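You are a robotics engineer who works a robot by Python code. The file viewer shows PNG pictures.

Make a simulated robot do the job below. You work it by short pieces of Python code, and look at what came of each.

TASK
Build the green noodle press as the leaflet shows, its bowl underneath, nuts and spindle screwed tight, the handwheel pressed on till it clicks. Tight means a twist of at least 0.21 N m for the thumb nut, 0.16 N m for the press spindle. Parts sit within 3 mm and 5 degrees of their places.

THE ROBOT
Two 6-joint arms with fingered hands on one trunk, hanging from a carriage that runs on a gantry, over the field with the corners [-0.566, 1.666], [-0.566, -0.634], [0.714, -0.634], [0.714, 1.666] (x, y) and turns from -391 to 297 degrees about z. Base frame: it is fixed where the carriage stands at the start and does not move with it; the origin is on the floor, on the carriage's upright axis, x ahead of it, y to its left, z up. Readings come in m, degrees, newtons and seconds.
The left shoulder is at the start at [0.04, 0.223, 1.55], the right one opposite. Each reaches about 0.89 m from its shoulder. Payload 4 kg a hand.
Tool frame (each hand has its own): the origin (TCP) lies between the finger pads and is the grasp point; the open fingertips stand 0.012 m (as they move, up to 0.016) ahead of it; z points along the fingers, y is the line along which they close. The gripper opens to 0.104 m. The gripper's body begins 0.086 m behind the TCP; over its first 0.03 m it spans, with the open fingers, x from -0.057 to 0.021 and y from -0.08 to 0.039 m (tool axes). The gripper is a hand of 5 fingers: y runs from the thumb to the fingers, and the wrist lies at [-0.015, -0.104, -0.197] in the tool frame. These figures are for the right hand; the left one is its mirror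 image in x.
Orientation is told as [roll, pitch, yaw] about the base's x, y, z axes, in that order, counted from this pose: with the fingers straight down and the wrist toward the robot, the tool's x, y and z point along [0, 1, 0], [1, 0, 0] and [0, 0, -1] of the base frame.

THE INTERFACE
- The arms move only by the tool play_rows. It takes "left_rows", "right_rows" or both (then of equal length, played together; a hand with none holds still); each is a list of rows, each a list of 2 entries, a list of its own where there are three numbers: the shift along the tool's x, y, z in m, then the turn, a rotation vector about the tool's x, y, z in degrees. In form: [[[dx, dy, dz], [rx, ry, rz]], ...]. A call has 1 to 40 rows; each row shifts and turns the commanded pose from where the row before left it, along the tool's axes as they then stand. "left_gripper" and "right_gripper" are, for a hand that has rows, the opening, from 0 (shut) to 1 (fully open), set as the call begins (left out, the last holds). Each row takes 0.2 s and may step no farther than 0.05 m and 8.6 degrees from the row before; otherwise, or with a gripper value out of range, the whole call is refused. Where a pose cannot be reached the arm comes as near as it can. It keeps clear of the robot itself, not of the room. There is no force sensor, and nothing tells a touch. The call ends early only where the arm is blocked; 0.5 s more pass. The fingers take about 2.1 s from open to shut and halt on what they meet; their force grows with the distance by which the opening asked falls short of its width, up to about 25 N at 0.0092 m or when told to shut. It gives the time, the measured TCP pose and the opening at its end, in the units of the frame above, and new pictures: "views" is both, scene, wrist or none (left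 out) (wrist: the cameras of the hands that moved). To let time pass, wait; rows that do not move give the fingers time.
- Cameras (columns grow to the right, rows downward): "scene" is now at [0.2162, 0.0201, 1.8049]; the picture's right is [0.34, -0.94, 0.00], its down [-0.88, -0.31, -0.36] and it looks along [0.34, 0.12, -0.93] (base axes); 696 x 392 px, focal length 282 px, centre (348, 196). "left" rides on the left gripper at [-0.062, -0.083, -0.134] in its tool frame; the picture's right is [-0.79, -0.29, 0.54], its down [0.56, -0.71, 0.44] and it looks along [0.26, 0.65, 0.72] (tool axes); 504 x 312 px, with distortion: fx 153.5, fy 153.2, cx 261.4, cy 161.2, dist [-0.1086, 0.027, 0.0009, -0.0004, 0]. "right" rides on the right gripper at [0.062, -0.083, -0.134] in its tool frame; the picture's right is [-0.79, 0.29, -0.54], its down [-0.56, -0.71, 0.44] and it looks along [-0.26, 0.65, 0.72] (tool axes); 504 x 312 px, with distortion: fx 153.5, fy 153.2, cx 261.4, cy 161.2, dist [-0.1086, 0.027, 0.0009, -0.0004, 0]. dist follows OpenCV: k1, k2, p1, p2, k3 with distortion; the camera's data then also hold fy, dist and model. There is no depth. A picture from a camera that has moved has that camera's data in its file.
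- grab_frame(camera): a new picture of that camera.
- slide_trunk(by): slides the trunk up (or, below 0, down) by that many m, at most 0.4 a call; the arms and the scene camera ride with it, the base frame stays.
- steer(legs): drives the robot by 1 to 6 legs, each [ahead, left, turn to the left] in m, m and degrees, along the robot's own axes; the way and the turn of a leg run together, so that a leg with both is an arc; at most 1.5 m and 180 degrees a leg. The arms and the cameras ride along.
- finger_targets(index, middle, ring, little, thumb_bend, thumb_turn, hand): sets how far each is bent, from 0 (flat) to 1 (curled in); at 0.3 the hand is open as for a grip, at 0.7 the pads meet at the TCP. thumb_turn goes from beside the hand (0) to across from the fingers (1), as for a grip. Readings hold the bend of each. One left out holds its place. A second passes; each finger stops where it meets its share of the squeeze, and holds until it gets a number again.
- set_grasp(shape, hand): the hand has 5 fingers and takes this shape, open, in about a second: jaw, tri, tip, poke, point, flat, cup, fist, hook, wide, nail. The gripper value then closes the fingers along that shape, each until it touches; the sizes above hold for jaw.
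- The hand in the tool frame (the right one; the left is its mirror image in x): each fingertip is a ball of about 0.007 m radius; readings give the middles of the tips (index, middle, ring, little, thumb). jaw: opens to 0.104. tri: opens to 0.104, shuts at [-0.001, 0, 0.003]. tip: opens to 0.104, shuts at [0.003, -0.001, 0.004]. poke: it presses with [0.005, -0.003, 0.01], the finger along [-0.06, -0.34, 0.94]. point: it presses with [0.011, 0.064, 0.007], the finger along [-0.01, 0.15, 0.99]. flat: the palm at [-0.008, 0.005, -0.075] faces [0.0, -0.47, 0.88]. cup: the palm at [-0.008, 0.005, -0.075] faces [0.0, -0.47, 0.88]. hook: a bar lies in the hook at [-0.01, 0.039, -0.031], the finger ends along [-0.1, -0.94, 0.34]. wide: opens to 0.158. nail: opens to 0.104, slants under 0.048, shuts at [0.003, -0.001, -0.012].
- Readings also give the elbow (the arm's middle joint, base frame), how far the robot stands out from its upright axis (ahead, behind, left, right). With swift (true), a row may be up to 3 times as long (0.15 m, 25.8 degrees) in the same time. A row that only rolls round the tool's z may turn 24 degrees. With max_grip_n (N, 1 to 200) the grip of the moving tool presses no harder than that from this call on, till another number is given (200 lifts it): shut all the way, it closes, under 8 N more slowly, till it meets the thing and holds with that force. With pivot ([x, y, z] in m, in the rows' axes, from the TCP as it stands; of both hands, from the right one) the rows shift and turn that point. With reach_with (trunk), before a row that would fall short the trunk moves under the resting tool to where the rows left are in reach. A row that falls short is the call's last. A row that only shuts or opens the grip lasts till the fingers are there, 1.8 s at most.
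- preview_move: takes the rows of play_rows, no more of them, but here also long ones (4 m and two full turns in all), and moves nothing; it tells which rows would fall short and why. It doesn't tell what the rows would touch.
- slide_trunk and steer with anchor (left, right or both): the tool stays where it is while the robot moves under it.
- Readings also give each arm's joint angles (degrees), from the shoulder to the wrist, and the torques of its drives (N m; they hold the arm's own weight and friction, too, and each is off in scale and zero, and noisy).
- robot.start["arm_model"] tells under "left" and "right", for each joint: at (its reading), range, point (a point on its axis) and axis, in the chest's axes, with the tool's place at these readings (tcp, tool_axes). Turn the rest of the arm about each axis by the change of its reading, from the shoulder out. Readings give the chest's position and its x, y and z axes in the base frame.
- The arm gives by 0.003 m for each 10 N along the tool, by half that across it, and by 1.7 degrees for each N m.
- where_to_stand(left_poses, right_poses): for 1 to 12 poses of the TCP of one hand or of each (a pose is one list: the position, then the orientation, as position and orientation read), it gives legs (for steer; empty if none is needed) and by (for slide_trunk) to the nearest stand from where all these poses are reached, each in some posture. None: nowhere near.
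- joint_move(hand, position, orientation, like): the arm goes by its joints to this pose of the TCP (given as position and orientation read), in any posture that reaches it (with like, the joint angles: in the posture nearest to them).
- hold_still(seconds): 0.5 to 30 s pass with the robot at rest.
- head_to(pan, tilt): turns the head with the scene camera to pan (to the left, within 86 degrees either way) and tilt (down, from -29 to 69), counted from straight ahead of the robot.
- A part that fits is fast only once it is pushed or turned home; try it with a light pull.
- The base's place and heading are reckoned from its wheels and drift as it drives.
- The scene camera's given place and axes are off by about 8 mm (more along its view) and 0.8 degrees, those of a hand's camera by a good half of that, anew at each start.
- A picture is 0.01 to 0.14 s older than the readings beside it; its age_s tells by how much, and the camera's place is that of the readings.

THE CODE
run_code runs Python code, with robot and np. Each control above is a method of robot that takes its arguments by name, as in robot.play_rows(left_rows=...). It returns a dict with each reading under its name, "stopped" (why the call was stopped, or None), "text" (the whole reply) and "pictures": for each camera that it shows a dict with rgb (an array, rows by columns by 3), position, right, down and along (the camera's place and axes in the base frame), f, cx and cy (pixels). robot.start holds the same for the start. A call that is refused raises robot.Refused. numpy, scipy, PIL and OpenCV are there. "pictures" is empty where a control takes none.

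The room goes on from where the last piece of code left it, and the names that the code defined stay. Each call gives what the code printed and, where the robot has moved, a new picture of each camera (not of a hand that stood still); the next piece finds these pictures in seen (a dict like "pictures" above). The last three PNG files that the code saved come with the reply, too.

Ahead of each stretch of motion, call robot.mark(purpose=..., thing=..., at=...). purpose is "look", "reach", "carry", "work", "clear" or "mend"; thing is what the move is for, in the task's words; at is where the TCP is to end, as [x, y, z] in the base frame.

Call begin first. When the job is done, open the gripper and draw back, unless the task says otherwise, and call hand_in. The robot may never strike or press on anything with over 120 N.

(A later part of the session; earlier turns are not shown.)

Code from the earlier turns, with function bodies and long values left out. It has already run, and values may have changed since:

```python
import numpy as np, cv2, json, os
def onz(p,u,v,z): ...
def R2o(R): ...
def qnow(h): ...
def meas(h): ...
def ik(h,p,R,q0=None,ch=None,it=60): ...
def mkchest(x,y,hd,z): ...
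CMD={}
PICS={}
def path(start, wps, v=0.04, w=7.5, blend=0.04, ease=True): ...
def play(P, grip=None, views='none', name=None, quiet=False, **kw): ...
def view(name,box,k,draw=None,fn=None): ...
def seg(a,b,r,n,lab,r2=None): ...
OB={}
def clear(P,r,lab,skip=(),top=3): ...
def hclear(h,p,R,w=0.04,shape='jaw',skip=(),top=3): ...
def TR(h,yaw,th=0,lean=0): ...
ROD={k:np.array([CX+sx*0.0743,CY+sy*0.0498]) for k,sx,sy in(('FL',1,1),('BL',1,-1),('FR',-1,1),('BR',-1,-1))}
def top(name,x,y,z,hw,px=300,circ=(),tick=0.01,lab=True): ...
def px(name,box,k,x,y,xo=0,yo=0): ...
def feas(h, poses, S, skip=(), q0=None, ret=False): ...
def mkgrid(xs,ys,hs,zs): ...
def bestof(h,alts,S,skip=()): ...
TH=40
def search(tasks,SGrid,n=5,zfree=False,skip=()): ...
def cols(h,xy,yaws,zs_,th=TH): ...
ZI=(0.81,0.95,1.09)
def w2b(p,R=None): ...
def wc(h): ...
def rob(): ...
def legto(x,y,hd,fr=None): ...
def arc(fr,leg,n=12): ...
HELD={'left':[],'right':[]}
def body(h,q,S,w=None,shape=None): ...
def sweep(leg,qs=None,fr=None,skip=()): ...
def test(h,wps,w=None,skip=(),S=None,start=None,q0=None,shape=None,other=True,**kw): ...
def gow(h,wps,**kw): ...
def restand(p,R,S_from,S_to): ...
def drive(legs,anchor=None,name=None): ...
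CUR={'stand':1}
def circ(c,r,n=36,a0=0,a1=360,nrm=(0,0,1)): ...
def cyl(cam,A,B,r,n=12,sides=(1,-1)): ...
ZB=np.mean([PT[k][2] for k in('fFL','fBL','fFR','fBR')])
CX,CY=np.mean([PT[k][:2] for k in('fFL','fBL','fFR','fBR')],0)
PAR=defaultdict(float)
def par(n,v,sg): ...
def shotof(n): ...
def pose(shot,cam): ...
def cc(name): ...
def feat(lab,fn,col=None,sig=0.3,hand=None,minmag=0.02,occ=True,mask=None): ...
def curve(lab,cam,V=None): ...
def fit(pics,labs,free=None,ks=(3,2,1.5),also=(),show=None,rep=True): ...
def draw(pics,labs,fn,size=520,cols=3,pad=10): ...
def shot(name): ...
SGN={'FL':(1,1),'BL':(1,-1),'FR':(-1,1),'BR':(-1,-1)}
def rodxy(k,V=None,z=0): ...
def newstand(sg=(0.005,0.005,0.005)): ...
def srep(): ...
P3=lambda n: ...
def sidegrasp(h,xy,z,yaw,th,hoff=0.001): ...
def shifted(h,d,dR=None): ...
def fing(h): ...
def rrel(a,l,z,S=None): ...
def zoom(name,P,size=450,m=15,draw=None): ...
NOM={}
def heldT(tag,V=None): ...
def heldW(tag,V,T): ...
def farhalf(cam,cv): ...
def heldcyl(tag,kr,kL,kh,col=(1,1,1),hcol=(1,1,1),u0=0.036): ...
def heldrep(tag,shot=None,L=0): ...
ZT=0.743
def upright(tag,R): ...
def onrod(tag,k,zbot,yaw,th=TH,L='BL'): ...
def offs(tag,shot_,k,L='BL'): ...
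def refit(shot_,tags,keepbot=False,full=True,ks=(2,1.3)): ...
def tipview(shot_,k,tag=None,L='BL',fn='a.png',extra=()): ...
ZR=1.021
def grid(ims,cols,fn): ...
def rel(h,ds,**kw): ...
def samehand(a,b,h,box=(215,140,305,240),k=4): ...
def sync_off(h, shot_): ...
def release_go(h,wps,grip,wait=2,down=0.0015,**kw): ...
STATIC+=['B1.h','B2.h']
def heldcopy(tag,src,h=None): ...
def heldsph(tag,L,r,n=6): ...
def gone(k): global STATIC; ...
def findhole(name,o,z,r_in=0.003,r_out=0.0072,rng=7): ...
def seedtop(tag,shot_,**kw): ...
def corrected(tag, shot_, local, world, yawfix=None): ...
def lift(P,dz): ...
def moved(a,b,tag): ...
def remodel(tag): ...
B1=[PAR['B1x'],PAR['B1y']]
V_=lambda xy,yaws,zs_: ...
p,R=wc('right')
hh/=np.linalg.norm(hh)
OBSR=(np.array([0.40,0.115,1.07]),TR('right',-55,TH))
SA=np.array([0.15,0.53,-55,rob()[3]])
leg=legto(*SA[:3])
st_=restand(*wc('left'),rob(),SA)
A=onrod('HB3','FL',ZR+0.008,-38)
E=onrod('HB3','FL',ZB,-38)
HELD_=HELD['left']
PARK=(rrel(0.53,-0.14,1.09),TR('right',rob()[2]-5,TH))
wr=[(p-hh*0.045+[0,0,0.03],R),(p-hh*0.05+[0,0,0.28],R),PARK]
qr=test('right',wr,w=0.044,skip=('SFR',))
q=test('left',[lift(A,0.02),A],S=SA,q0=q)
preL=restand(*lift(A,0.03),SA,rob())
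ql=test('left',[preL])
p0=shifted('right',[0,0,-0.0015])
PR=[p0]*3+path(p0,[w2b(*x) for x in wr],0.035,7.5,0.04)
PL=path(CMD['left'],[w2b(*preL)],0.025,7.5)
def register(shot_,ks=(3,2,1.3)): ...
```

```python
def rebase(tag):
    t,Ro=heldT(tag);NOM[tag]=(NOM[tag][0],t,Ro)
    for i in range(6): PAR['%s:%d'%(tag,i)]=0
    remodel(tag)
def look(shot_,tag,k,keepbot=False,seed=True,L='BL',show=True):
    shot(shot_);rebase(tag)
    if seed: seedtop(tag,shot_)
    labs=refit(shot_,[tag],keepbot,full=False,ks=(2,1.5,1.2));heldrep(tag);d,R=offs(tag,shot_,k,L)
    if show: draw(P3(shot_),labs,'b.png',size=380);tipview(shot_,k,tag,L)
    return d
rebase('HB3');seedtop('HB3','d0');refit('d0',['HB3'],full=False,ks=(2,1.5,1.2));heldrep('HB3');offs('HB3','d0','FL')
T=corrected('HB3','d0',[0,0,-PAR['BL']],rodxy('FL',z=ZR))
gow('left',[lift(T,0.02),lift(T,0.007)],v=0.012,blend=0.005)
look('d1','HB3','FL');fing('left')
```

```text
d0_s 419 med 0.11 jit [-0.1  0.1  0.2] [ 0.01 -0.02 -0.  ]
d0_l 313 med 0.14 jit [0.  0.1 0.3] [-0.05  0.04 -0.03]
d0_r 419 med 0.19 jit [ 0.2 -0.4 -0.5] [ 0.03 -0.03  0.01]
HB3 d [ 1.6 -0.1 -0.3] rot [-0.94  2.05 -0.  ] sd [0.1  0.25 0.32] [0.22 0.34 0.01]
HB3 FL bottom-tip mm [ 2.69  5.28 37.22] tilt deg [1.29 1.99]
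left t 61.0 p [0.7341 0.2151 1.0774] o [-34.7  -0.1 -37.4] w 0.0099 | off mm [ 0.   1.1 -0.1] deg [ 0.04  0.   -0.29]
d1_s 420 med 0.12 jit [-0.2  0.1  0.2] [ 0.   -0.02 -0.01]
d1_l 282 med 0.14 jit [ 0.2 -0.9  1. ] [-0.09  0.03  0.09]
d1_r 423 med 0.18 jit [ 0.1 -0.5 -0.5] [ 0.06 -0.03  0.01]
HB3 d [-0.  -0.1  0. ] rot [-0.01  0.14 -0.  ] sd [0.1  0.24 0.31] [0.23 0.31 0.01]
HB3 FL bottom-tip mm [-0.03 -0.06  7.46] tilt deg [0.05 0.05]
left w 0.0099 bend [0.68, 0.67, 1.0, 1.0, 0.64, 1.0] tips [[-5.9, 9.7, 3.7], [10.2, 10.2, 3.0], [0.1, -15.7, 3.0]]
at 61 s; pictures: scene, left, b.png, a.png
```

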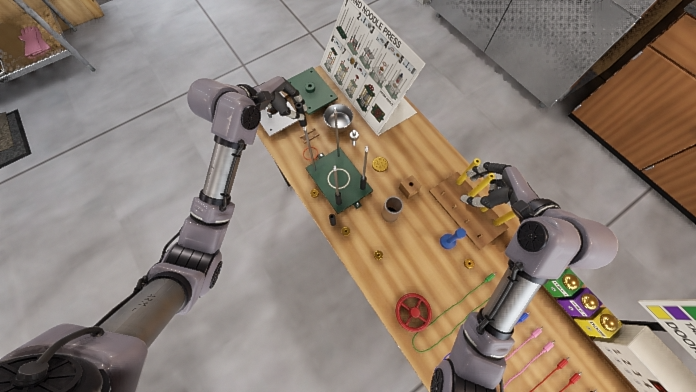

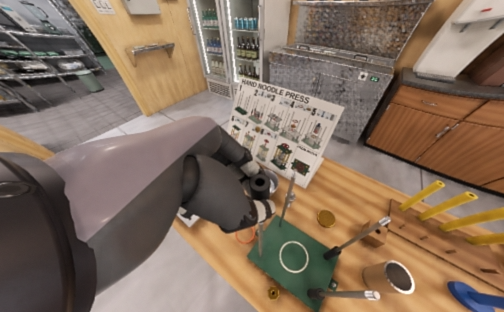

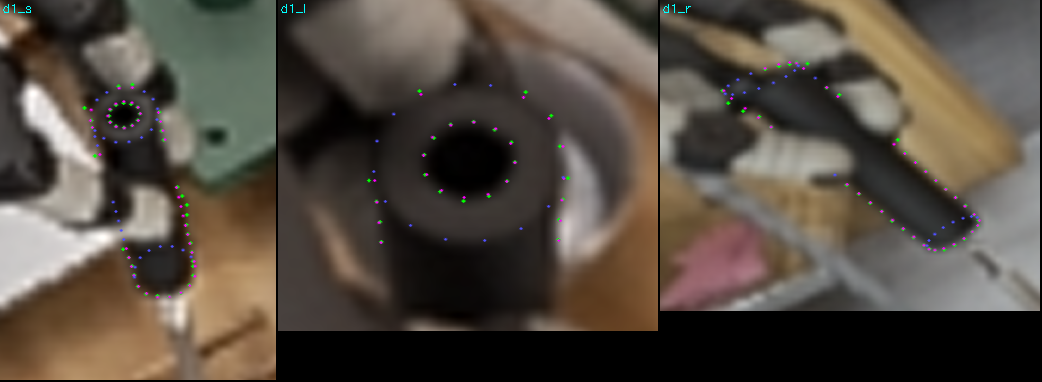

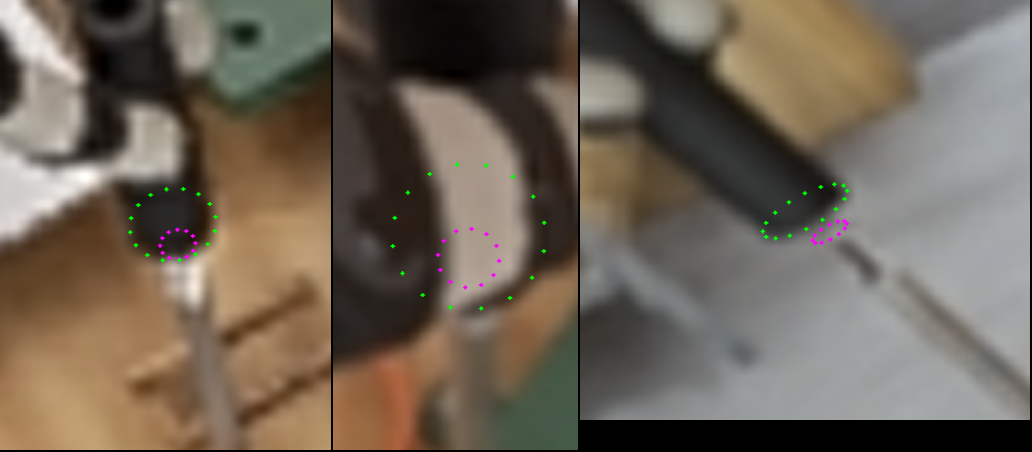

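```python
def zoff(h): return meas(h)[0][2]-CMD[h][0][2]
def enter(tag,k,shot_,d,depth=0.007,L='BL',seed=True):
    h=NOM[tag][0];z0=pose(shot_,h)[0][2]
    dz=-d[2]-depth
    rel(h,[[-d[0]*0.8,-d[1]*0.8,-0.002],[-d[0]*0.8,-d[1]*0.8,dz]],v=0.005,blend=0);n=shot_+'e';shot(n);refit(n,[],full=False)
    short=pose(n,h)[0][2]-(z0+dz)
    o,R=heldW(tag,PAR,pose(shot_,h));u=findhole(shot_+'_'+h[0],o,R[:,2]);o,R=heldW(tag,PAR,pose(n,h));v=findhole(n+'_'+h[0],o,R[:,2])
    print('short mm',round(short*1000,1),'bore moved',v-u);offs(tag,n,k,L)
    return short<0.002 and np.abs(v-u).max()<0.9,n
def down(tag,k,shot_,zend,L='BL',v=0.018):
    T=corrected(tag,shot_,[0,0,-PAR[L]],rodxy(k,z=ZR));c_=wc(NOM[tag][0])[0];T=(np.r_[c_[:2]+0.6*(T[0]-c_)[:2],T[0][2]],T[1])
    return gow(NOM[tag][0],[lift(T,-0.03),lift(T,zend-ZR)],v=v,blend=0)
d,_=offs('HB3','d1','FL');ok,n=enter('HB3','FL','d1',d)
if ok:
    down('HB3','FL',n,ZB+0.0015);shot('d2');refit('d2',[],full=False);offs('HB3','d2','FL');print(ZB-ZR);fing('left')
```

```text
HB3 FL bottom-tip mm [-0.03 -0.06  7.46] tilt deg [0.05 0.05]
left t 62.3 p [0.7353 0.2128 1.0648] o [-34.7  -0.1 -37.4] w 0.0099 | off mm [ 1.2 -1.2  1.8] deg [ 0.04  0.   -0.29]
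d1e_s 376 med 0.11 jit [-0.2  0.2  0.2] [ 0.01 -0.01 -0.01]
d1e_l 261 med 0.18 jit [-0.5 -0.3  0.7] [-0.05  0.03  0.04]
d1e_r 391 med 0.20 jit [ 0.1 -0.5 -0.7] [ 0.04 -0.03  0.02]
short mm 1.3 bore moved [-0.  0.]
HB3 FL bottom-tip mm [ 0.71 -1.08 -5.75] tilt deg [ 0.05 -0.01]
left t 66.0 p [0.7335 0.215  0.8072] o [-34.7  -0.2 -37.3] w 0.0097 | off mm [-0.2  0.3  1. ] deg [-0.01 -0.02 -0.19]
d2_s 413 med 0.11 jit [-0.4  0.2  0.4] [ 0.01 -0.01  0.  ]
d2_l 209 med 0.34 jit [-0.2  0.5  2. ] [ 0.   -0.03 -0.1 ]
d2_r 378 med 0.19 jit [ 0.1 -0.4 -0.8] [ 0.03 -0.03  0.  ]
HB3 FL bottom-tip mm [  -0.78    1.2  -262.4 ] tilt deg [-0.09  0.04]
-0.26406774843834147
left w 0.0097 bend [0.68, 0.66, 1.0, 1.0, 0.64, 1.0] tips [[-5.9, 9.7, 3.7], [10.2, 10.7, 3.8], [-0.1, -15.1, 3.1]]
at 66 s; pictures: scene, left
```

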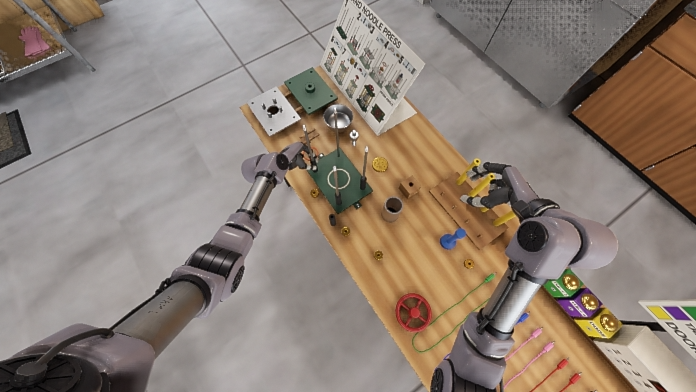

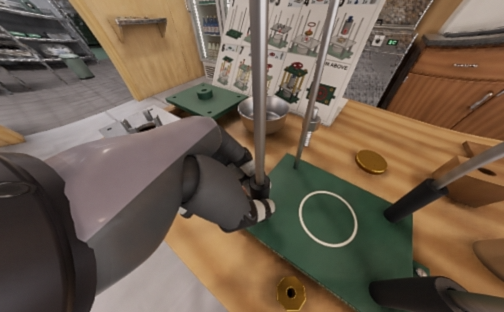

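```python
OB['SFL']=('c',*rodxy('FL')[:2],0.0097,ZB,ZB+0.0747)
OB0=dict(OB)
OB['steelP']=('b',[CX,CY,ZB+0.079],[.094,.068,.004]);OB['greenP']=('b',[CX,CY,0.997],[.0945,.068,.005]);OB['bowlP']=('c',CX,CY,.056,ZB,ZB+0.047)
for k in SGN: OB['YY'+k]=('c',*rodxy(k)[:2],0.0103,ZB,0.992)
for k in('B1','bowl','barrel','plunger','die','oring','steel','green'): OB.pop(k)
N1=[PAR['N1x'],PAR['N1y'],0.757]
for h in('right','left'):
  for th in(-30,-20,-10,0,10,20):
    o_=[]
    for yaw in range(-180,180,10):
        d=hclear(h,N1,TR(h,yaw,th),0.04,'tri',skip=('N1','table'))[0]
        if d[0]>0.001:o_.append('%d:%d%s'%(yaw,d[0]*1000,d[1][:3]))
    print(h,th,' '.join(o_))
for h in('right','left'):
    o_=[]
    for yaw in range(-180,180,15):
        d=hclear(h,[.7465,.0355,0.80],TR(h,yaw,0),0.05,'tri',skip=('spindle','table'))[0]
        if d[0]>0.001:o_.append('%d:%d%s'%(yaw,d[0]*1000,d[1][:5]))
    print(h,'spindle',' '.join(o_))
OB.clear();OB.update(OB0)
```

```text
right -30 -10:1bas 0:6bas 10:11bas 20:8bas 30:3bas
right -20 10:1ste 20:7ste
right -10 
right 0 -160:1bas
right 10 -170:3YYF -160:1bas
right 20 -180:9bas -170:4bas
left -30 -180:6bas -170:1bas 150:3bas 160:8bas 170:11bas
left -20 150:1YYF 160:7ste 170:1ste
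left -10 
left 0 -20:1bas
left 10 -20:1bas -10:2YYF
left 20 -10:4bas 0:8YYF
right spindle -180:2steel -165:6steel -150:5YYBL -135:1YYBL -15:11green 0:28green 15:32green 30:29steel 45:20steel 60:10steel 75:6steel 90:7steel 105:6steel 120:8steel 135:4steel
left spindle -180:41steel -165:44steel -150:31YYBL -135:11YYBL 0:4steel 60:5steel 75:6steel 90:7steel 105:6steel 120:9steel 135:14steel 150:21steel 165:31steel
at 66 s; pictures: none, as the robot has not moved
```

```python
HELD['left']=[]
def hdir(R): hh=R[:,2].copy();hh[2]=0;return hh/np.linalg.norm(hh)
p,R=wc('left');hh=hdir(R)
G=sidegrasp('left',B1,ZT+0.047,-35,TH)
wl=[(p-hh*0.07+[0,0,0.03],R),(G[0]-hdir(G[1])*0.06+[0,0.01,0.045],G[1]),(G[0]-hdir(G[1])*0.012+[0,0,0.02],G[1]),G]
test('left',wl,w=0.044,skip=('SFL','B1'));test('left',wl,w=0.044)
```

```text
left rows 11 err 0.0000 margin 21 jump 9 q5 -32 other 0.313 [-10.  -2.  89.  30. -32.  13.] [(0.0179, 'rodFL', 't0'), (0.0187, 'base', 't1'), (0.0204, 'SFR', 't0')]
left rows 11 err 0.0000 margin 21 jump 9 q5 -32 other 0.313 [-10.  -2.  89.  30. -32.  13.] [(0.0118, 'B1', 't0'), (0.0122, 'SFL', 't0'), (0.0179, 'rodFL', 't0')]
at 66 s; pictures: none, as the robot has not moved
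```

```python
robot.mark(purpose="reach",thing="black spacer",at=[float(v) for v in G[0]])
release_go('left',wl,0.42,wait=3,v=0.03);shot('d3');refit('d3',[],full=False)
p,R=pose('d3','left');print((p-G[0])*1000)
grid([view('d3_l',(200,120,320,260),4,[(curve('B1.h',cc('d3_l'))[0],(255,0,255))])],4,'a.png')
V_=lambda xy,yaws,zs_:('left',{y:[([*xy,z],TR('left',y)) for z in zs_] for y in yaws})
print('D');_=search({'BL':cols('left',ROD['BL'],(-90,),ZI,43),'bowlP':V_([.855,.0335],(-120,-105),(0.775,0.9)),'bowlI':V_([CX-0.005,CY+0.015],(-96,),(0.79,0.83)),'steelP':V_([PAR['tx'],PAR['ty']],(-90,),(0.77,0.9)),'steelI':V_([CX,CY],(-90,),(0.84,0.95,1.04))},mkgrid(np.arange(0.3,0.66,0.025),np.arange(0.5,0.81,0.025),[-85,-90,-95,-100,-105,-110,-115],[1.33,1.36,1.4]),10)
```

```text
left t 69.9 p [0.5379 0.2707 0.7907] o [-40.    0.1 -35.2] w 0.0445 | off mm [-0.6  1.   0.7] deg [ 0.06  0.08 -0.21]
d3_s 426 med 0.12 jit [-0.2  0.2  0.3] [ 0.   -0.01  0.01]
d3_l 299 med 0.23 jit [0.2 0.6 1.1] [ 0.01 -0.02 -0.01]
d3_r 379 med 0.21 jit [ 0.2 -0.5 -0.5] [ 0.06 -0.05  0.06]
[-0.9837  1.7971  1.9388]
D
[   0.5      0.725 -100.       1.33 ] 14.2 [('BL', -90, 33), ('bowlP', -105, 14), ('bowlI', -96, 17), ('steelP', -90, 18), ('steelI', -90, 14)]
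[  0.425   0.65  -95.      1.36 ] 14.0 [('BL', -90, 29), ('bowlP', -105, 18), ('bowlI', -96, 23), ('steelP', -90, 13), ('steelI', -90, 14)]
[  0.4     0.625 -90.      1.36 ] 13.5 [('BL', -90, 30), ('bowlP', -105, 14), ('bowlI', -96, 21), ('steelP', -90, 26), ('steelI', -90, 13)]
[  0.45   0.65 -95.     1.36] 13.2 [('BL', -90, 26), ('bowlP', -105, 24), ('bowlI', -96, 18), ('steelP', -90, 13), ('steelI', -90, 14)]
[  0.45    0.625 -95.      1.4  ] 13.0 [('BL', -90, 25), ('bowlP', -105, 19), ('bowlI', -96, 18), ('steelP', -90, 13), ('steelI', -90, 13)]
[   0.5     0.7  -100.      1.36] 12.9 [('BL', -90, 29), ('bowlP', -105, 16), ('bowlI', -96, 16), ('steelP', -90, 15), ('steelI', -90, 12)]
[   0.625    0.75  -115.       1.4  ] 12.1 [('BL', -90, 23), ('bowlP', -105, 12), ('bowlI', -96, 17), ('steelP', -90, 12), ('steelI', -90, 15)]
[  0.425   0.625 -90.      1.36 ] 11.4 [('BL', -90, 28), ('bowlP', -105, 22), ('bowlI', -96, 17), ('steelP', -90, 25), ('steelI', -90, 11)]
[  0.425   0.625 -95.      1.4  ] 11.2 [('BL', -90, 28), ('bowlP', -105, 11), ('bowlI', -96, 22), ('steelP', -90, 14), ('steelI', -90, 15)]
[   0.65    0.75 -115.      1.4 ] 11.0 [('BL', -90, 23), ('bowlP', -105, 13), ('bowlI', -96, 15), ('steelP', -90, 16), ('steelI', -90, 11)]
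{'BL': 40, 'bowlP': 48, 'bowlI': 42, 'steelP': 42, 'steelI': 34}
at 70 s; pictures: scene, left, a.png
```

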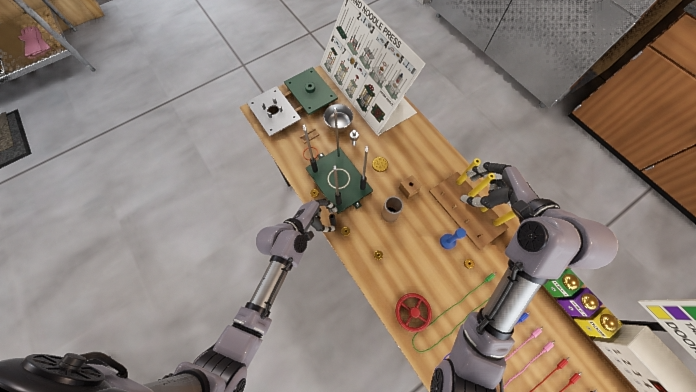

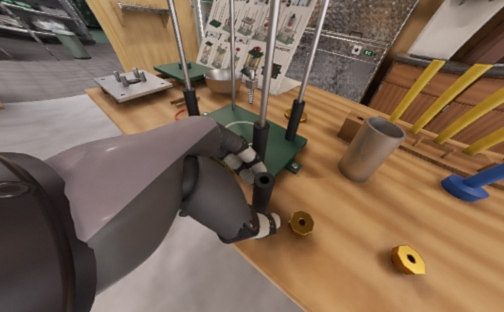

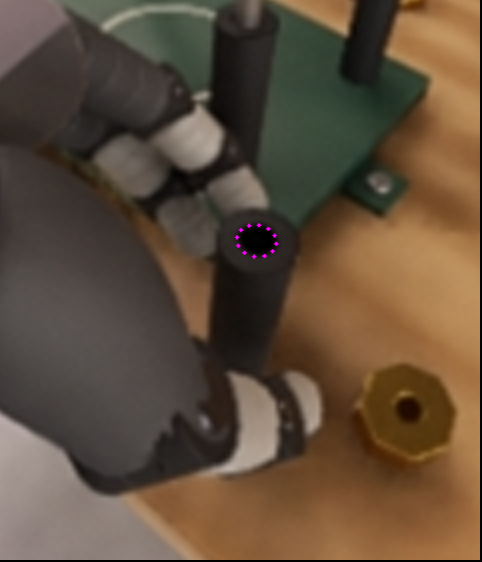

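```python
play({'left':[shifted('left',[0.0009,-0.0016,-0.001])]*5},grip=0,max_grip_n=10);fing('left')
gone('B1');heldcopy('HB1','HB4','left');heldsph('HB1',0.0747,0.0097);heldcyl('HB1','Br','BL','Bh')
SD_=np.array([0.45,0.625,-95,rob()[3]]);leg=legto(*SD_[:3])
A=onrod('HB1','BL',ZR+0.04,-90,43);preL=restand(*A,SD_,rob());p,R=wc('left')
wl=[(p+[0,0.005,0.06],R),(preL[0]+[-0.05,0.0,-0.06],preL[1]),preL]
ql=test('left',wl);sweep(leg,{'left':ql})
E=onrod('HB1','BL',ZB,-90,43);HELD_=HELD['left'];HELD['left']=[];test('left',[E],S=SD_,start=A,q0=ql,w=0.04,v=0.02);HELD['left']=HELD_
```

```text
left t 71.4 p [0.539  0.2692 0.7896] o [-40.    0.1 -35.2] w 0.0142 | off mm [-0.4  1.1  0.6] deg [ 0.06  0.08 -0.21]
left w 0.0142 bend [0.65, 0.65, 0.95, 0.96, 0.64, 1.0] tips [[-6.9, 14.1, 4.5], [10.0, 12.7, 4.0], [0.2, -18.8, 3.6]]
left rows 11 err 0.0000 margin 20 jump 10 q5 -35 other 0.313 [ -7.  60. 122.  68. -46.  43.] [(0.0131, 'table', 'held'), (0.0257, 'N2', 'held'), (0.0265, 'base', 'held')]
sweep left [(0.038, 'rodBL', 'held'), (0.038, 'rodFL', 'held'), (0.1423, 'rodFR', 'held')]
sweep right [(0.1996, 'plunger', 'f3'), (0.208, 'Y3', 'f3'), (0.2109, 'Y2', 'f3')]
left rows 17 err 0.0000 margin 23 jump 5 q5 -44 other 0.414 [  4.  25.  72.  75. -44. -16.] [(0.0134, 'spindle', 'f1'), (0.0152, 'rodBL', 't4'), (0.0175, 'rodFL', 'cam')]
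at 71 s; pictures: scene, left
```

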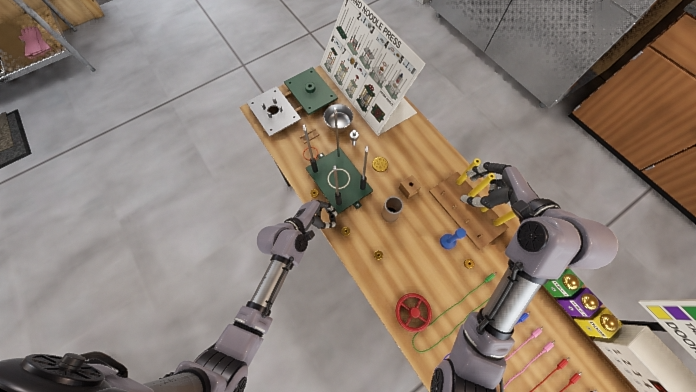

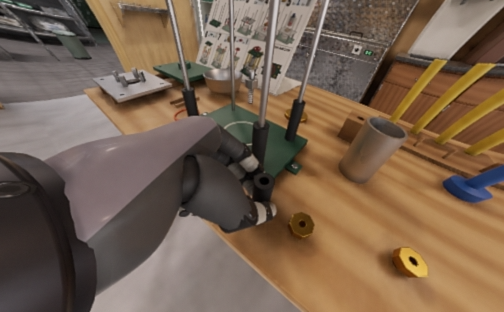

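```python
def handsph(h,w=0.04,shape='jaw'):
    S=[];f=w/0.104
    for x in(-0.044,-0.026,-0.008,0.008): S+=seg([x,-0.03,-0.105],[x,0.024,-0.066],0.015,5,'palm')
    S+=seg([-0.016,-0.04,-0.112],[-0.015,-0.104,-0.197],0.036,5,'wrist')
    tips=np.array([[0.006,0.007,0.004],[-0.01,0.007,0.004],[-0.026,0.008,0],[-0.045,0.009,-0.012]])*(1-f)+f*np.array([[0.011,0.058,0.003],[-0.01,0.059,0.004],[-0.031,0.059,0],[-0.055,0.055,-0.018]])
    if f>1: tips[:,2]-=0.017*(f-1)/0.52
    for i,x in enumerate((0.012,-0.009,-0.029,-0.048)):
        tp=tips[i];m=np.array([x,0.028,-0.061]) if i<3 else np.array([x,0.02,-0.066])
        if (shape in('tri',) and i>=2) or (shape in('tip','nail') and i>=1):
            tp=np.array([x*0.88,-0.008,-0.057]);pip=np.array([x,m[1]-0.005,m[2]+0.040]);dip=np.array([x*0.94,-0.003,-0.035])
        else:
            c=tp-m;L=np.linalg.norm(c);n=np.array([0,c[2],-c[1]])/L;b=0.024*np.sqrt(max(0.05,(0.09**2-L*L)/(0.09**2-0.069**2)))
            pip=m+0.47*c+b*n;dip=m+0.83*c+0.62*b*n
        S+=seg(m,pip,0.011,4,'f%d'%i,0.009)+seg(pip,dip,0.009,3,'d%d'%i,0.008)+seg(dip,tp,0.008,3,'t%d'%i,0.007)
    tt=np.array([0,-0.008-w/2,0.003+(0 if f<=1 else -0.017*(f-1)/0.52)]);tm=np.array([0,-0.03-0.22*w,-0.035])
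    S+=seg([0,-0.025,-0.075],tm,0.019,3,'thb',0.013)+seg(tm,tt,0.011,4,'t4',0.007)
    S+=[(np.array([0.067,-0.089,-0.141]),0.022,'cam')]+seg([0.05,-0.085,-0.145],[0.02,-0.075,-0.15],0.012,3,'cam')
    P=np.array([s_[0] for s_ in S]);P[:,0]*=1 if h=='right' else -1
    return P,np.array([s_[1] for s_ in S]),[s_[2] for s_ in S]
def sphview(name,h,size=600):
    cam=cc(name);st=PICS[name]['st'];p,R=pose(shotof(name),h);P,r,l=handsph(h,st[h+'_grip_width']+0.004,st[h+'_shape']);P=p+P@R.T
    dr=[(circ(c_,r_,16,0,359.9,nrm=c_-cam['position'])[0],(255,0,255),'l') for c_,r_,l_ in zip(P,r,l) if l_ not in('palm',)]
    return zoom(name,P,size,15,dr)
grid([sphview('p1b_s','right',700),sphview('b3_s','right',700)],2,'a.png')
X=np.array([[.7465,.0355,ZT],[.7465,.0355,0.83]])
dr=[([[.7465,.0355,z]],(255,0,255)) for z in np.arange(0.75,0.84,0.01)]
grid([zoom(n,X,420,12,dr) for n in('d2_l','d3_l','c9_r','c3_r','0_r','d1_s')],6,'b.png')
```

```text
at 71 s; pictures: a.png, b.png
```

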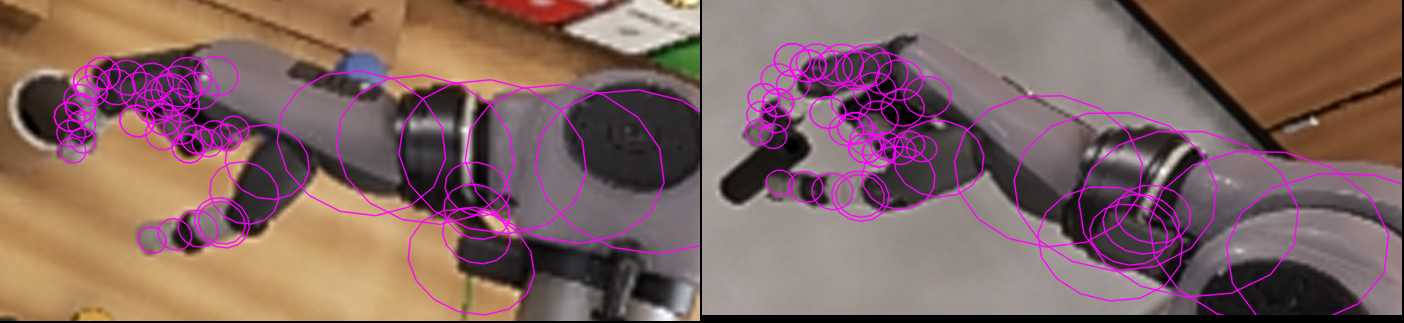

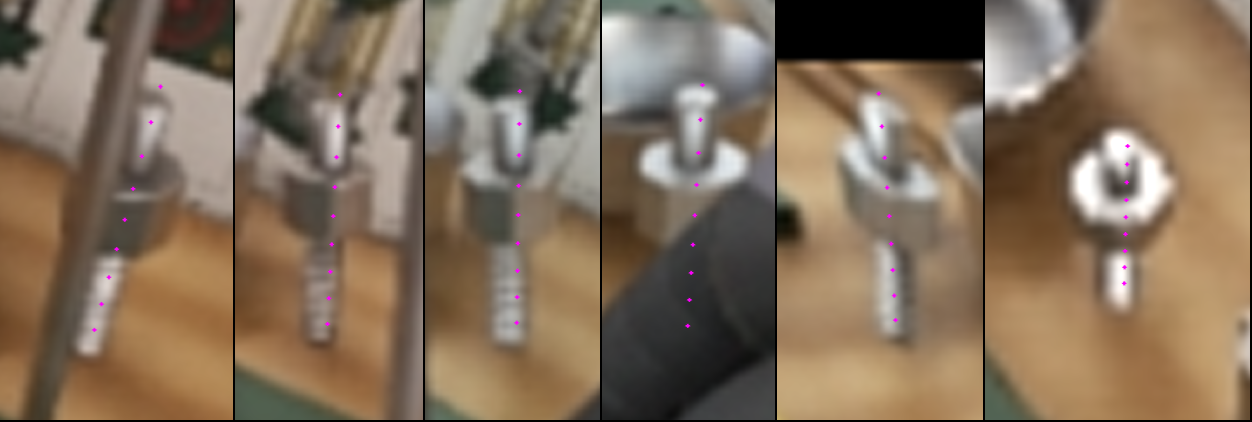

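```python
SP=np.array([.7487,.0365]);OB['spindle']=('c',*SP,.0175,0.781,.807);OB['spindle2']=('c',*SP,.007,ZT,.828)
for th in(42,46,50):
    print(th,[(y,[(int(d*1000),n[:7],l) for d,n,l in hclear('left',*onrod('HB1','BL',ZB,y,th),0.032,'tri',skip=('rodBL',),top=2)]) for y in(-92,-87,-82)])
```

```text
42 [(-92, [(8, 'spindle', 'd1'), (11, 'spindle', 'f1')]), (-87, [(10, 'rodFL', 'cam'), (10, 'spindle', 'd1')]), (-82, [(1, 'rodFL', 'cam'), (13, 'spindle', 'd1')])]
46 [(-92, [(8, 'spindle', 'd1'), (11, 'spindle', 'f1')]), (-87, [(10, 'rodFL', 'cam'), (10, 'spindle', 'd1')]), (-82, [(2, 'rodFL', 'cam'), (13, 'spindle', 'd1')])]
50 [(-92, [(8, 'spindle', 'd1'), (11, 'spindle', 'f1')]), (-87, [(10, 'rodFL', 'cam'), (10, 'spindle', 'd1')]), (-82, [(2, 'rodFL', 'cam'), (13, 'spindle', 'd1')])]
at 71 s; pictures: none, as the robot has not moved
```

```python
A=onrod('HB1','BL',ZR+0.04,-85);preL=restand(*A,SD_,rob());p,R=wc('left')
wl=[(p+[0,0.005,0.06],R),(preL[0]+[-0.05,0.0,-0.06],preL[1]),preL]
ql=test('left',wl);sweep(leg,{'left':ql})
robot.mark(purpose="carry",thing="black spacer",at=[float(v) for v in onrod('HB1','BL',ZB,-85)[0]])
gow('left',wl,v=0.04)
drive([leg]);newstand();shot('e0');register('e0')
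seedtop('HB1','e0');labs=refit('e0',['HB1'],full=False,ks=(3,2,1.5,1.2));heldrep('HB1');offs('HB1','e0','BL');draw(P3('e0'),labs,'b.png',size=380)
```

```text
left rows 11 err 0.0000 margin 18 jump 10 q5 -35 other 0.313 [ -9.  59. 124.  59. -45.  52.] [(0.0131, 'table', 'held'), (0.0171, 'SFR', 'f0'), (0.023, 'rodFR', 'f0')]
sweep left [(0.038, 'rodBL', 'held'), (0.038, 'rodFL', 'held'), (0.1423, 'rodFR', 'held')]
sweep right [(0.2026, 'plunger', 'f3'), (0.2134, 'Y3', 'f3'), (0.2174, 'Y2', 'f3')]
left t 74.1 p [0.6975 0.3317 1.1146] o [-39.6  -1.9 -44.4] w 0.0001 | off mm [-0.6 -1.1  1.4] deg [-0.07  0.17 -0.11]
left t 76.5 p [0.7396 0.1157 1.1146] o [-39.6  -2.  -85. ] w 0.0001 | off mm [0. 0. 0.] deg [0. 0. 0.]
right t 76.5 p [0.2657 0.1084 1.0905] o [ 39.9   0.2 -99.7] w 0.0446 | off mm [0. 0. 0.] deg [0. 0. 0.]
robot [0.4526, 0.6262, -95.1] stand 5 []
e0_s 420 med 0.12 jit [-0.1  0.4  0.4] [ 0.01 -0.01 -0.02]
e0_l 306 med 0.18 jit [-0.  -0.   0.2] [0.04 0.02 0.03]
e0_r 367 med 0.19 jit [ 0.3 -1.  -1.2] [ 0.   -0.07  0.06]
stand 5 [-0.4  0.2] 0.019
e0_s 441 med 0.12 jit [-0.1  0.4  0.4] [ 0.01 -0.01 -0.02]
e0_l 309 med 0.17 jit [0.1 0.  0.2] [0.04 0.03 0.04]
e0_r 362 med 0.18 jit [ 0.3 -1.  -1.2] [ 0.01 -0.07  0.06]
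HB1 d [ 0.1 -6.9  2.1] rot [ 2.16 -0.51  0.  ] sd [0.4  0.23 0.56] [1.22 1.42 0.01]
HB1 BL bottom-tip mm [ 5.95  4.18 42.96] tilt deg [ 2.38 -0.23]
at 77 s; pictures: scene, right, left, b.png
```

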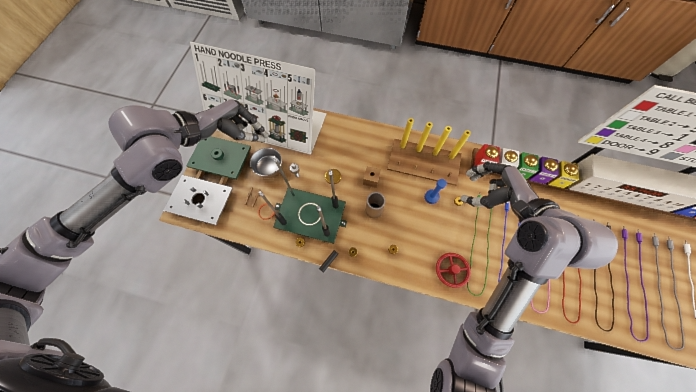

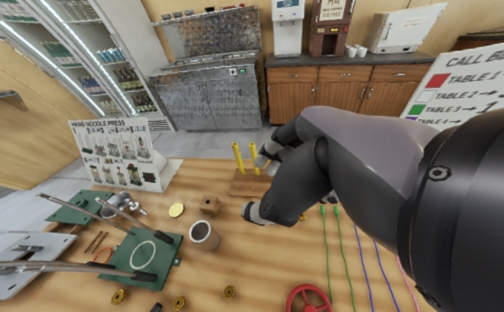

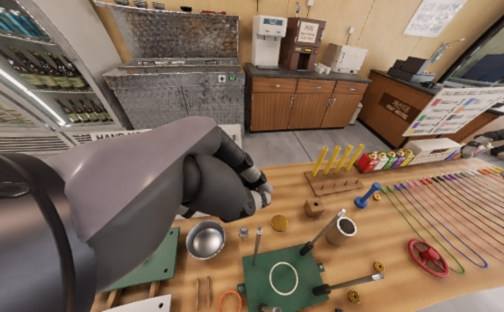

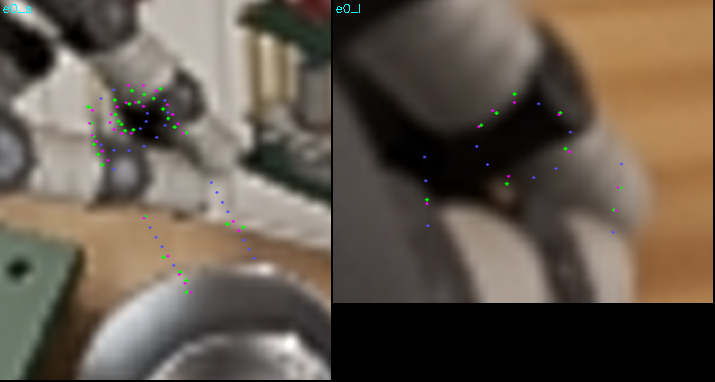

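```python
HELD['left']=[];remodel('HB1')
grid([view('e0_s',(270,190,410,285),7),view('e0_r',(95,265,215,312),7)],2,'a.png')
grid([top('e0_s',0.55,0.27,ZT+0.0097,0.08,500),top('e0_r',0.55,0.27,ZT+0.0097,0.08,500),top('e0_s',0.55,0.27,ZT,0.08,500)],3,'b.png')
```

```text
at 77 s; pictures: a.png, b.png
```

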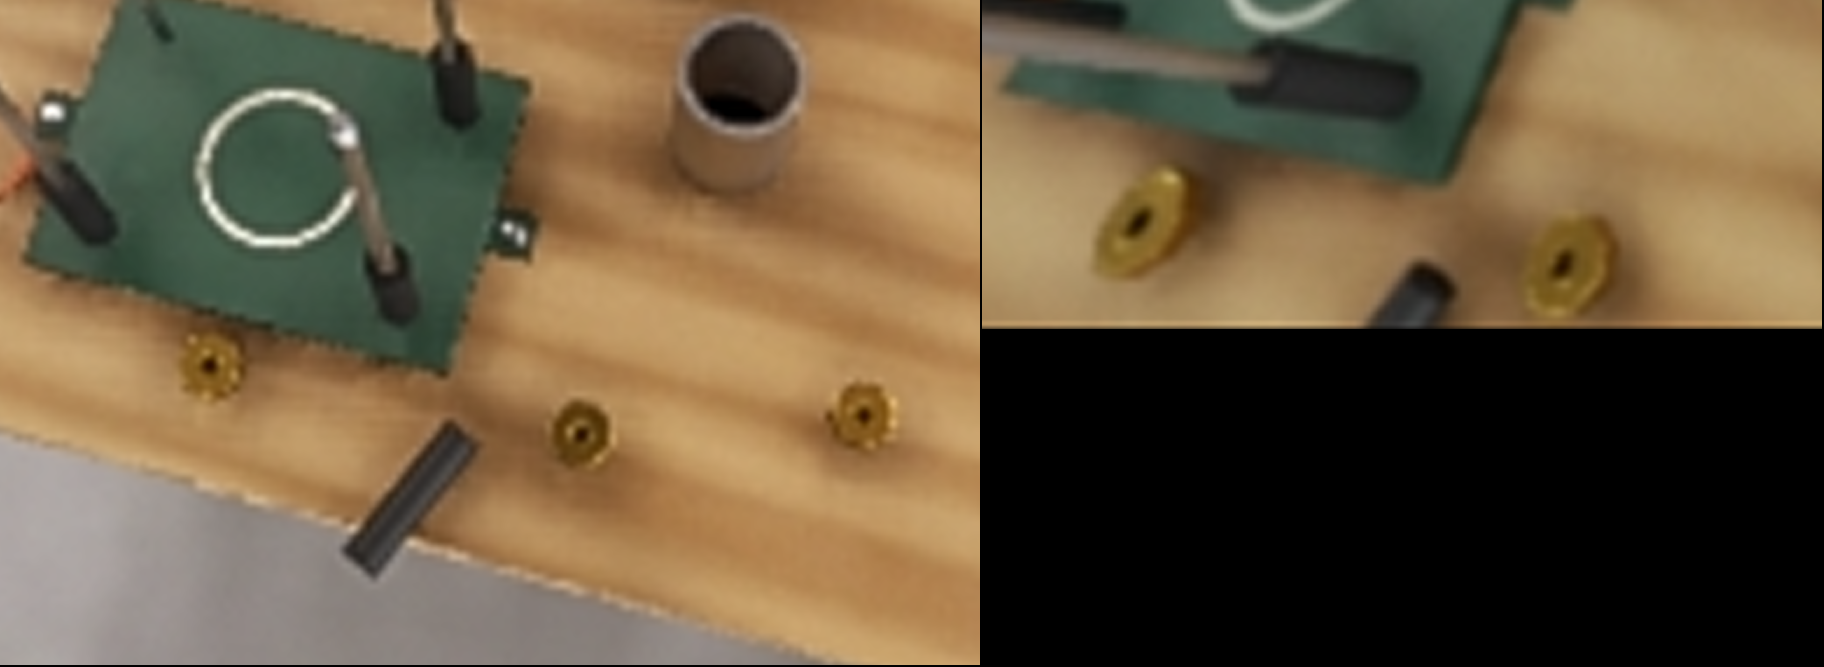

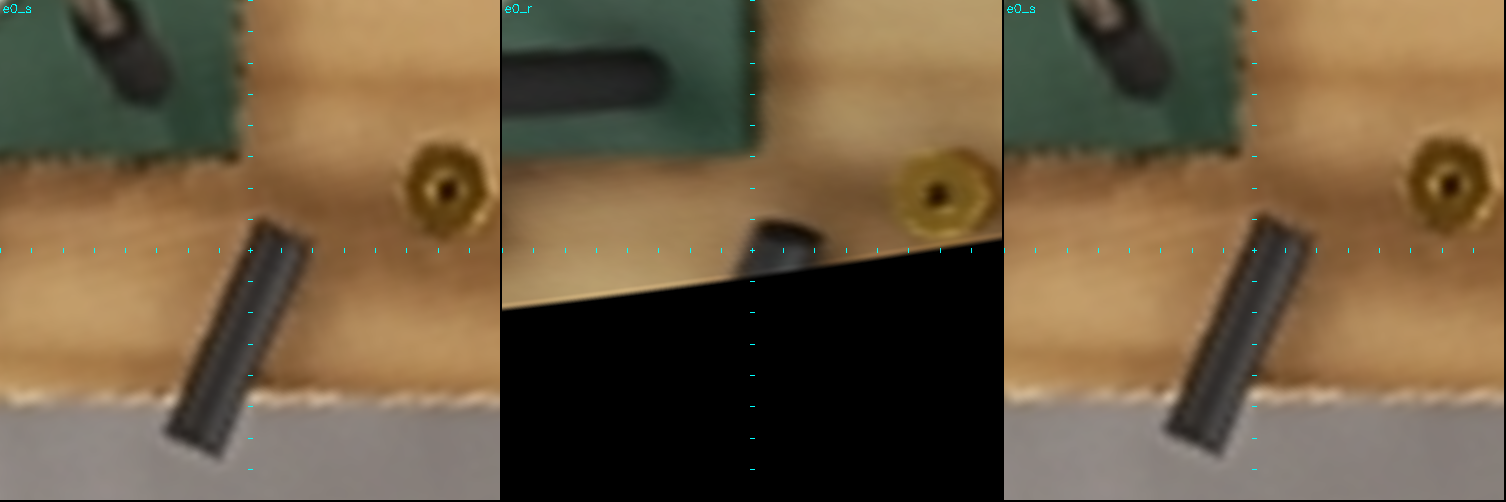

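```python
par('Lx',0.5535,.01);par('Ly',0.2975,.01);par('La',np.radians(67),.1);par('Lz',ZT+0.0097,.001)
def lying(V): 
    a=np.array([np.cos(V['La']),np.sin(V['La']),0]);return np.array([V['Lx'],V['Ly'],V['Lz']]),a
feat('lying.c',lambda V,c:cyl(c,lying(V)[0]-lying(V)[1]*0.034,lying(V)[0]+lying(V)[1]*0.034,V['Br'],14),(1,1,1))
feat('lying.a',lambda V,c:circ(lying(V)[0]-lying(V)[1]*V['BL']/2,V['Br'],20,nrm=lying(V)[1]),(1,1,1),mask=lambda cam,cv:(cv[2][:,2]>0.6) if cam['cam']=='scene' else farhalf(cam,cv)&False)
shot('e1');print(np.abs(PICS['e1_s']['rgb'][245:275,315:345].astype(int)-PICS['e0_s']['rgb'][245:275,315:345]).max())
fit(['e0_s','e0_r'],['lying.c'],free=lambda k:k in('Lx','Ly','La'),ks=(2,1.5),rep=False)
c_,ax=lying(PAR);sE=onz(*px('e0_s',(270,190),7,466,431),PAR['Lz']),onz(*px('e0_s',(270,190),7,360,565),PAR['Lz']);u=((sE[0]+sE[1])/2-c_)@ax;PAR['Lx']+=u*ax[0];PAR['Ly']+=u*ax[1]
c_,ax=lying(PAR);print(c_,np.degrees(PAR['La']),np.linalg.norm(sE[0]-sE[1]))
psi=np.degrees(PAR['La'])-90
for tl in(0,-10,-20):
  for sh in(0,0.008):
    R=TR('left',psi,tl);p=c_-ax*sh-R[:,2]*0.004
    print('tilt',tl,'shift',sh,hclear('left',p,R,0.04,'tri',skip=('table',),top=2))
    t=R.T@(c_-ax*0.03735-p);up_=R.T@(-ax);o_=[]
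    for yaw in(-100,-90,-80,-70,-60,-50):
        R2=TR('left',yaw,90+tl)
        for dz in(0,0.01,0.02,0.03,0.04,0.06):
            p2=rodxy('BL',z=ZB+dz+0.0747)-R2@t;cl=hclear('left',p2,R2,0.032,'tri',skip=('rodBL',),top=1)[0]
            if cl[0]>0.008: break
        o_.append((yaw,dz,int(cl[0]*1000),cl[1]))
    print('   ',(R2@up_).round(2),o_)
```

```text
3
[0.5533 0.2975 0.7527] 66.16910483673036 0.07557751955056331
tilt 0 shift 0 [(0.0253, 'base', 'd0'), (0.0351, 'SFR', 'f0')]
    [-0. -0.  1.] [(-100, 0.06, 10, 'bowl'), (-90, 0.06, 13, 'bowl'), (-80, 0.03, 10, 'base'), (-70, 0.03, 10, 'base'), (-60, 0.03, 10, 'base'), (-50, 0.03, 10, 'base')]
tilt 0 shift 0.008 [(0.0182, 'base', 'd0'), (0.0272, 'SFR', 'f0')]
    [-0. -0.  1.] [(-100, 0.06, 16, 'bowl'), (-90, 0.06, 19, 'bowl'), (-80, 0.02, 8, 'base'), (-70, 0.02, 8, 'base'), (-60, 0.02, 8, 'base'), (-50, 0.02, 8, 'base')]
tilt -10 shift 0 [(0.0226, 'base', 'd0'), (0.0286, 'SFR', 'f0')]
    [-0.  0.  1.] [(-100, 0.06, 18, 'bowl'), (-90, 0.06, 21, 'bowl'), (-80, 0.02, 9, 'base'), (-70, 0.02, 9, 'base'), (-60, 0.02, 9, 'base'), (-50, 0.02, 8, 'base')]
tilt -10 shift 0.008 [(0.0162, 'base', 'd0'), (0.0212, 'SFR', 'f0')]
    [-0.  0.  1.] [(-100, 0.06, 25, 'spindle2'), (-90, 0.04, 11, 'bowl'), (-80, 0.02, 11, 'bowl'), (-70, 0.01, 8, 'base'), (-60, 0.02, 16, 'base'), (-50, 0.02, 15, 'base')]
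tilt -20 shift 0 [(0.0186, 'base', 'd0'), (0.0221, 'SFR', 'f0')]
    [-0.  0.  1.] [(-100, 0.04, 9, 'spindle2'), (-90, 0.04, 14, 'bowl'), (-80, 0.01, 10, 'bowl'), (-70, 0.01, 12, 'base'), (-60, 0.01, 11, 'base'), (-50, 0.01, 9, 'base')]
tilt -20 shift 0.008 [(0.0126, 'base', 'd0'), (0.0149, 'SFR', 'f0')]
    [-0.  0.  1.] [(-100, 0.03, 9, 'spindle2'), (-90, 0.03, 12, 'bowl'), (-80, 0, 10, 'bowl'), (-70, 0, 11, 'base'), (-60, 0, 10, 'base'), (-50, 0, 8, 'base')]
at 77 s; pictures: none, as the robot has not moved
```

```python
TL=-15;RG=TR('left',psi,TL);PG=c_-ax*0.002-RG[:,2]*0.004
tL=RG.T@(c_-ax*0.03735-PG)
def blp(yaw,zb): R2=TR('left',yaw,90+TL);return (rodxy('BL',z=zb+0.0747)-R2@tL,R2)
tasks={'pick':('left',{0:[(PG,RG),(PG+[0,0.02,0.12],RG)]}),'BL':('left',{y:[blp(y,z) for z in(ZB+0.015,0.9,ZR+0.03)] for y in(-80,-70,-60,-50)})}
print({k:bestof(h,a_,rob()[None]) for k,(h,a_) in tasks.items()})
_=search(tasks,mkgrid(np.arange(0.2,0.66,0.05),np.arange(0.45,0.86,0.05),[-70,-80,-90,-100,-110,-120,-130],[1.3,1.35,1.4]),12)
```

```text
{'pick': (array([-1.]), [0]), 'BL': (array([3.5699]), [-60])}
[   0.5     0.85 -110.      1.3 ] 4.7 [('pick', 0, 4), ('BL', -60, 4)]
[   0.35    0.8  -100.      1.3 ] 4.4 [('pick', 0, 8), ('BL', -50, 4)]
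[  0.25   0.7  -90.     1.3 ] 4.1 [('pick', 0, 7), ('BL', -50, 4)]
[   0.45    0.85 -110.      1.3 ] 3.3 [('pick', 0, 5), ('BL', -60, 3)]
[  0.2   0.6 -80.    1.3] 3.1 [('pick', 0, 3), ('BL', -50, 8)]
[  0.3    0.75 -90.     1.3 ] 2.0 [('pick', 0, 1), ('BL', -50, 4)]
[   0.4    0.8 -100.     1.3] 1.8 [('pick', 0, 1), ('BL', -60, 11)]
[   0.55    0.85 -110.      1.3 ] 0.6 [('pick', 0, 0), ('BL', -70, 14)]
[   0.45    0.85 -100.      1.3 ] 0.6 [('pick', 0, 0), ('BL', -50, 8)]
[   0.5    0.8 -110.     1.3] 0.1 [('pick', 0, 0), ('BL', -80, 8)]
{'pick': 24, 'BL': 34}
at 77 s; pictures: none, as the robot has not moved
```

```python
print('pick');_=search({'pick':tasks['pick']},mkgrid(np.arange(0.1,0.56,0.05),np.arange(0.5,0.81,0.05),[-50,-60,-70,-80,-90,-100,-110],[1.4]),8)
print('D');_=search({'BL':tasks['BL'],'bowlP':V_([.855,.0335],(-120,-105),(0.775,0.9)),'bowlI':V_([CX-0.005,CY+0.015],(-96,),(0.79,0.83))},mkgrid(np.arange(0.3,0.66,0.05),np.arange(0.45,0.81,0.05),[-70,-80,-90,-100,-110,-120],[1.33,1.4]),8)
_=search({'BL':tasks['BL']},mkgrid(np.arange(0.3,0.66,0.05),np.arange(0.45,0.81,0.05),[-70,-80,-90,-100,-110,-120],[1.4]),5)
```

```text
pick
[  0.1    0.55 -90.     1.4 ] 28.9 [('pick', 0, 28)]
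[  0.1   0.7 -90.    1.4] 28.2 [('pick', 0, 28)]
[  0.1   0.5 -80.    1.4] 27.8 [('pick', 0, 27)]
[  0.1   0.6 -90.    1.4] 27.5 [('pick', 0, 27)]
[  0.1    0.65 -90.     1.4 ] 27.3 [('pick', 0, 27)]
[  0.1   0.5 -90.    1.4] 27.1 [('pick', 0, 27)]
[  0.15   0.5  -90.     1.4 ] 26.4 [('pick', 0, 26)]
[  0.1    0.55 -80.     1.4 ] 26.3 [('pick', 0, 26)]
{'pick': 28}
D
[  0.35   0.55 -80.     1.33] 18.9 [('BL', -80, 18), ('bowlP', -105, 27), ('bowlI', -96, 19)]
[  0.4    0.6  -90.     1.33] 14.0 [('BL', -80, 14), ('bowlP', -105, 37), ('bowlI', -96, 21)]
[   0.5     0.7  -100.      1.33] 13.6 [('BL', -80, 13), ('bowlP', -105, 28), ('bowlI', -96, 16)]
[   0.6     0.75 -110.      1.33] 13.5 [('BL', -80, 13), ('bowlP', -105, 31), ('bowlI', -96, 14)]
[  0.4    0.55 -80.     1.4 ] 12.6 [('BL', -60, 17), ('bowlP', -105, 13), ('bowlI', -96, 12)]
[  0.4    0.65 -90.     1.33] 12.6 [('BL', -70, 13), ('bowlP', -105, 12), ('bowlI', -96, 21)]
[  0.45   0.65 -90.     1.33] 12.1 [('BL', -80, 28), ('bowlP', -105, 26), ('bowlI', -96, 12)]
[   0.45    0.7  -100.      1.33] 12.0 [('BL', -80, 12), ('bowlP', -105, 19), ('bowlI', -96, 25)]
{'BL': 32, 'bowlP': 48, 'bowlI': 42}
[  0.6    0.65 -90.     1.4 ] 25.9 [('BL', -70, 25)]
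[  0.55   0.6  -80.     1.4 ] 25.0 [('BL', -70, 25)]
[  0.5    0.55 -70.     1.4 ] 25.0 [('BL', -70, 24)]
[  0.45   0.55 -70.     1.4 ] 24.6 [('BL', -60, 24)]
[  0.4    0.55 -70.     1.4 ] 24.4 [('BL', -50, 24)]
{'BL': 25}
at 77 s; pictures: none, as the robot has not moved
```

```python
SG_=mkgrid([0.2,0.25,0.3],[0.62,0.68],[-85,-95,-105],[1.34,1.4]);sc,Q=feas('left',tasks['pick'][1][0],SG_,ret=True)
for S,s_,q in zip(SG_,sc,Q[0]): print(S,round(s_),q.round(0))
```

```text
[  0.2    0.62 -85.     1.34] 11 [ -7.  -8.  86. -49. -76.  66.]
[  0.2    0.62 -85.     1.4 ] 13 [ -4.  -7.  72. -50. -68.  75.]
[  0.2    0.62 -95.     1.34] 17 [-14.  -0.  93. -40. -82.  73.]
[  0.2    0.62 -95.     1.4 ] 22 [-11.  -0.  79. -42. -73.  81.]
[   0.2     0.62 -105.      1.34] 9 [-22.   8.  99. -31. -87.  83.]
[   0.2     0.62 -105.      1.4 ] 19 [-19.   6.  85. -33. -78.  89.]
[  0.2    0.68 -85.     1.34] 12 [  3.  -8.  75. -49. -76.  67.]
[  0.2    0.68 -85.     1.4 ] 13 [  6.  -7.  60. -50. -68.  77.]
[  0.2    0.68 -95.     1.34] 15 [ -4.   0.  84. -40. -82.  72.]
[  0.2    0.68 -95.     1.4 ] 23 [ -1.   0.  69. -41. -73.  80.]
[   0.2     0.68 -105.      1.34] 8 [-12.   9.  91. -30. -88.  81.]
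[   0.2     0.68 -105.      1.4 ] 18 [-10.   8.  77. -32. -78.  87.]
[  0.25   0.62 -85.     1.34] 0 [ -7. -15.  85. -56. -75.  68.]
[  0.25   0.62 -85.     1.4 ] 4 [ -5. -13.  71. -57. -69.  78.]
[  0.25   0.62 -95.     1.34] 10 [-13.  -8.  92. -48. -81.  73.]
[  0.25   0.62 -95.     1.4 ] 12 [-10.  -7.  78. -49. -74.  82.]
[   0.25    0.62 -105.      1.34] 12 [-20.  -1.  98. -40. -87.  81.]
[   0.25    0.62 -105.      1.4 ] 21 [-17.  -1.  84. -40. -79.  88.]
[  0.25   0.68 -85.     1.34] 3 [  3. -14.  74. -55. -76.  70.]
[  0.25   0.68 -85.     1.4 ] 6 [  6. -12.  59. -56. -69.  80.]
[  0.25   0.68 -95.     1.34] 13 [ -3.  -7.  83. -47. -83.  73.]
[  0.25   0.68 -95.     1.4 ] 15 [ -1.  -5.  68. -47. -74.  82.]
[   0.25    0.68 -105.      1.34] 9 [-10.   2.  90. -37. -89.  80.]
[   0.25    0.68 -105.      1.4 ] 18 [ -8.   1.  76. -38. -80.  87.]
[  0.3    0.62 -85.     1.34] -1 [ -8. -22.  82. -64. -74.  71.]
[  0.3    0.62 -85.     1.4 ] -1 [ -5. -18.  68. -63. -69.  81.]
[  0.3    0.62 -95.     1.34] -1 [-12. -16.  89. -56. -80.  75.]
[  0.3    0.62 -95.     1.4 ] 3 [-10. -13.  76. -55. -74.  84.]
[   0.3     0.62 -105.      1.34] 8 [-18.  -9.  96. -48. -86.  81.]
[   0.3     0.62 -105.      1.4 ] 11 [-15.  -7.  82. -47. -79.  89.]
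[  0.3    0.68 -85.     1.34] -1 [  2. -20.  72. -61. -76.  73.]
[  0.3    0.68 -85.     1.4 ] -1 [  6. -17.  57. -61. -70.  84.]
[  0.3    0.68 -95.     1.34] 4 [ -2. -13.  80. -53. -82.  75.]
[  0.3    0.68 -95.     1.4 ] 7 [  0. -11.  66. -53. -75.  85.]
[   0.3     0.68 -105.      1.34] 12 [ -8.  -6.  88. -44. -89.  80.]
[   0.3     0.68 -105.      1.4 ] 15 [ -6.  -5.  74. -44. -80.  88.]
at 77 s; pictures: none, as the robot has not moved
```

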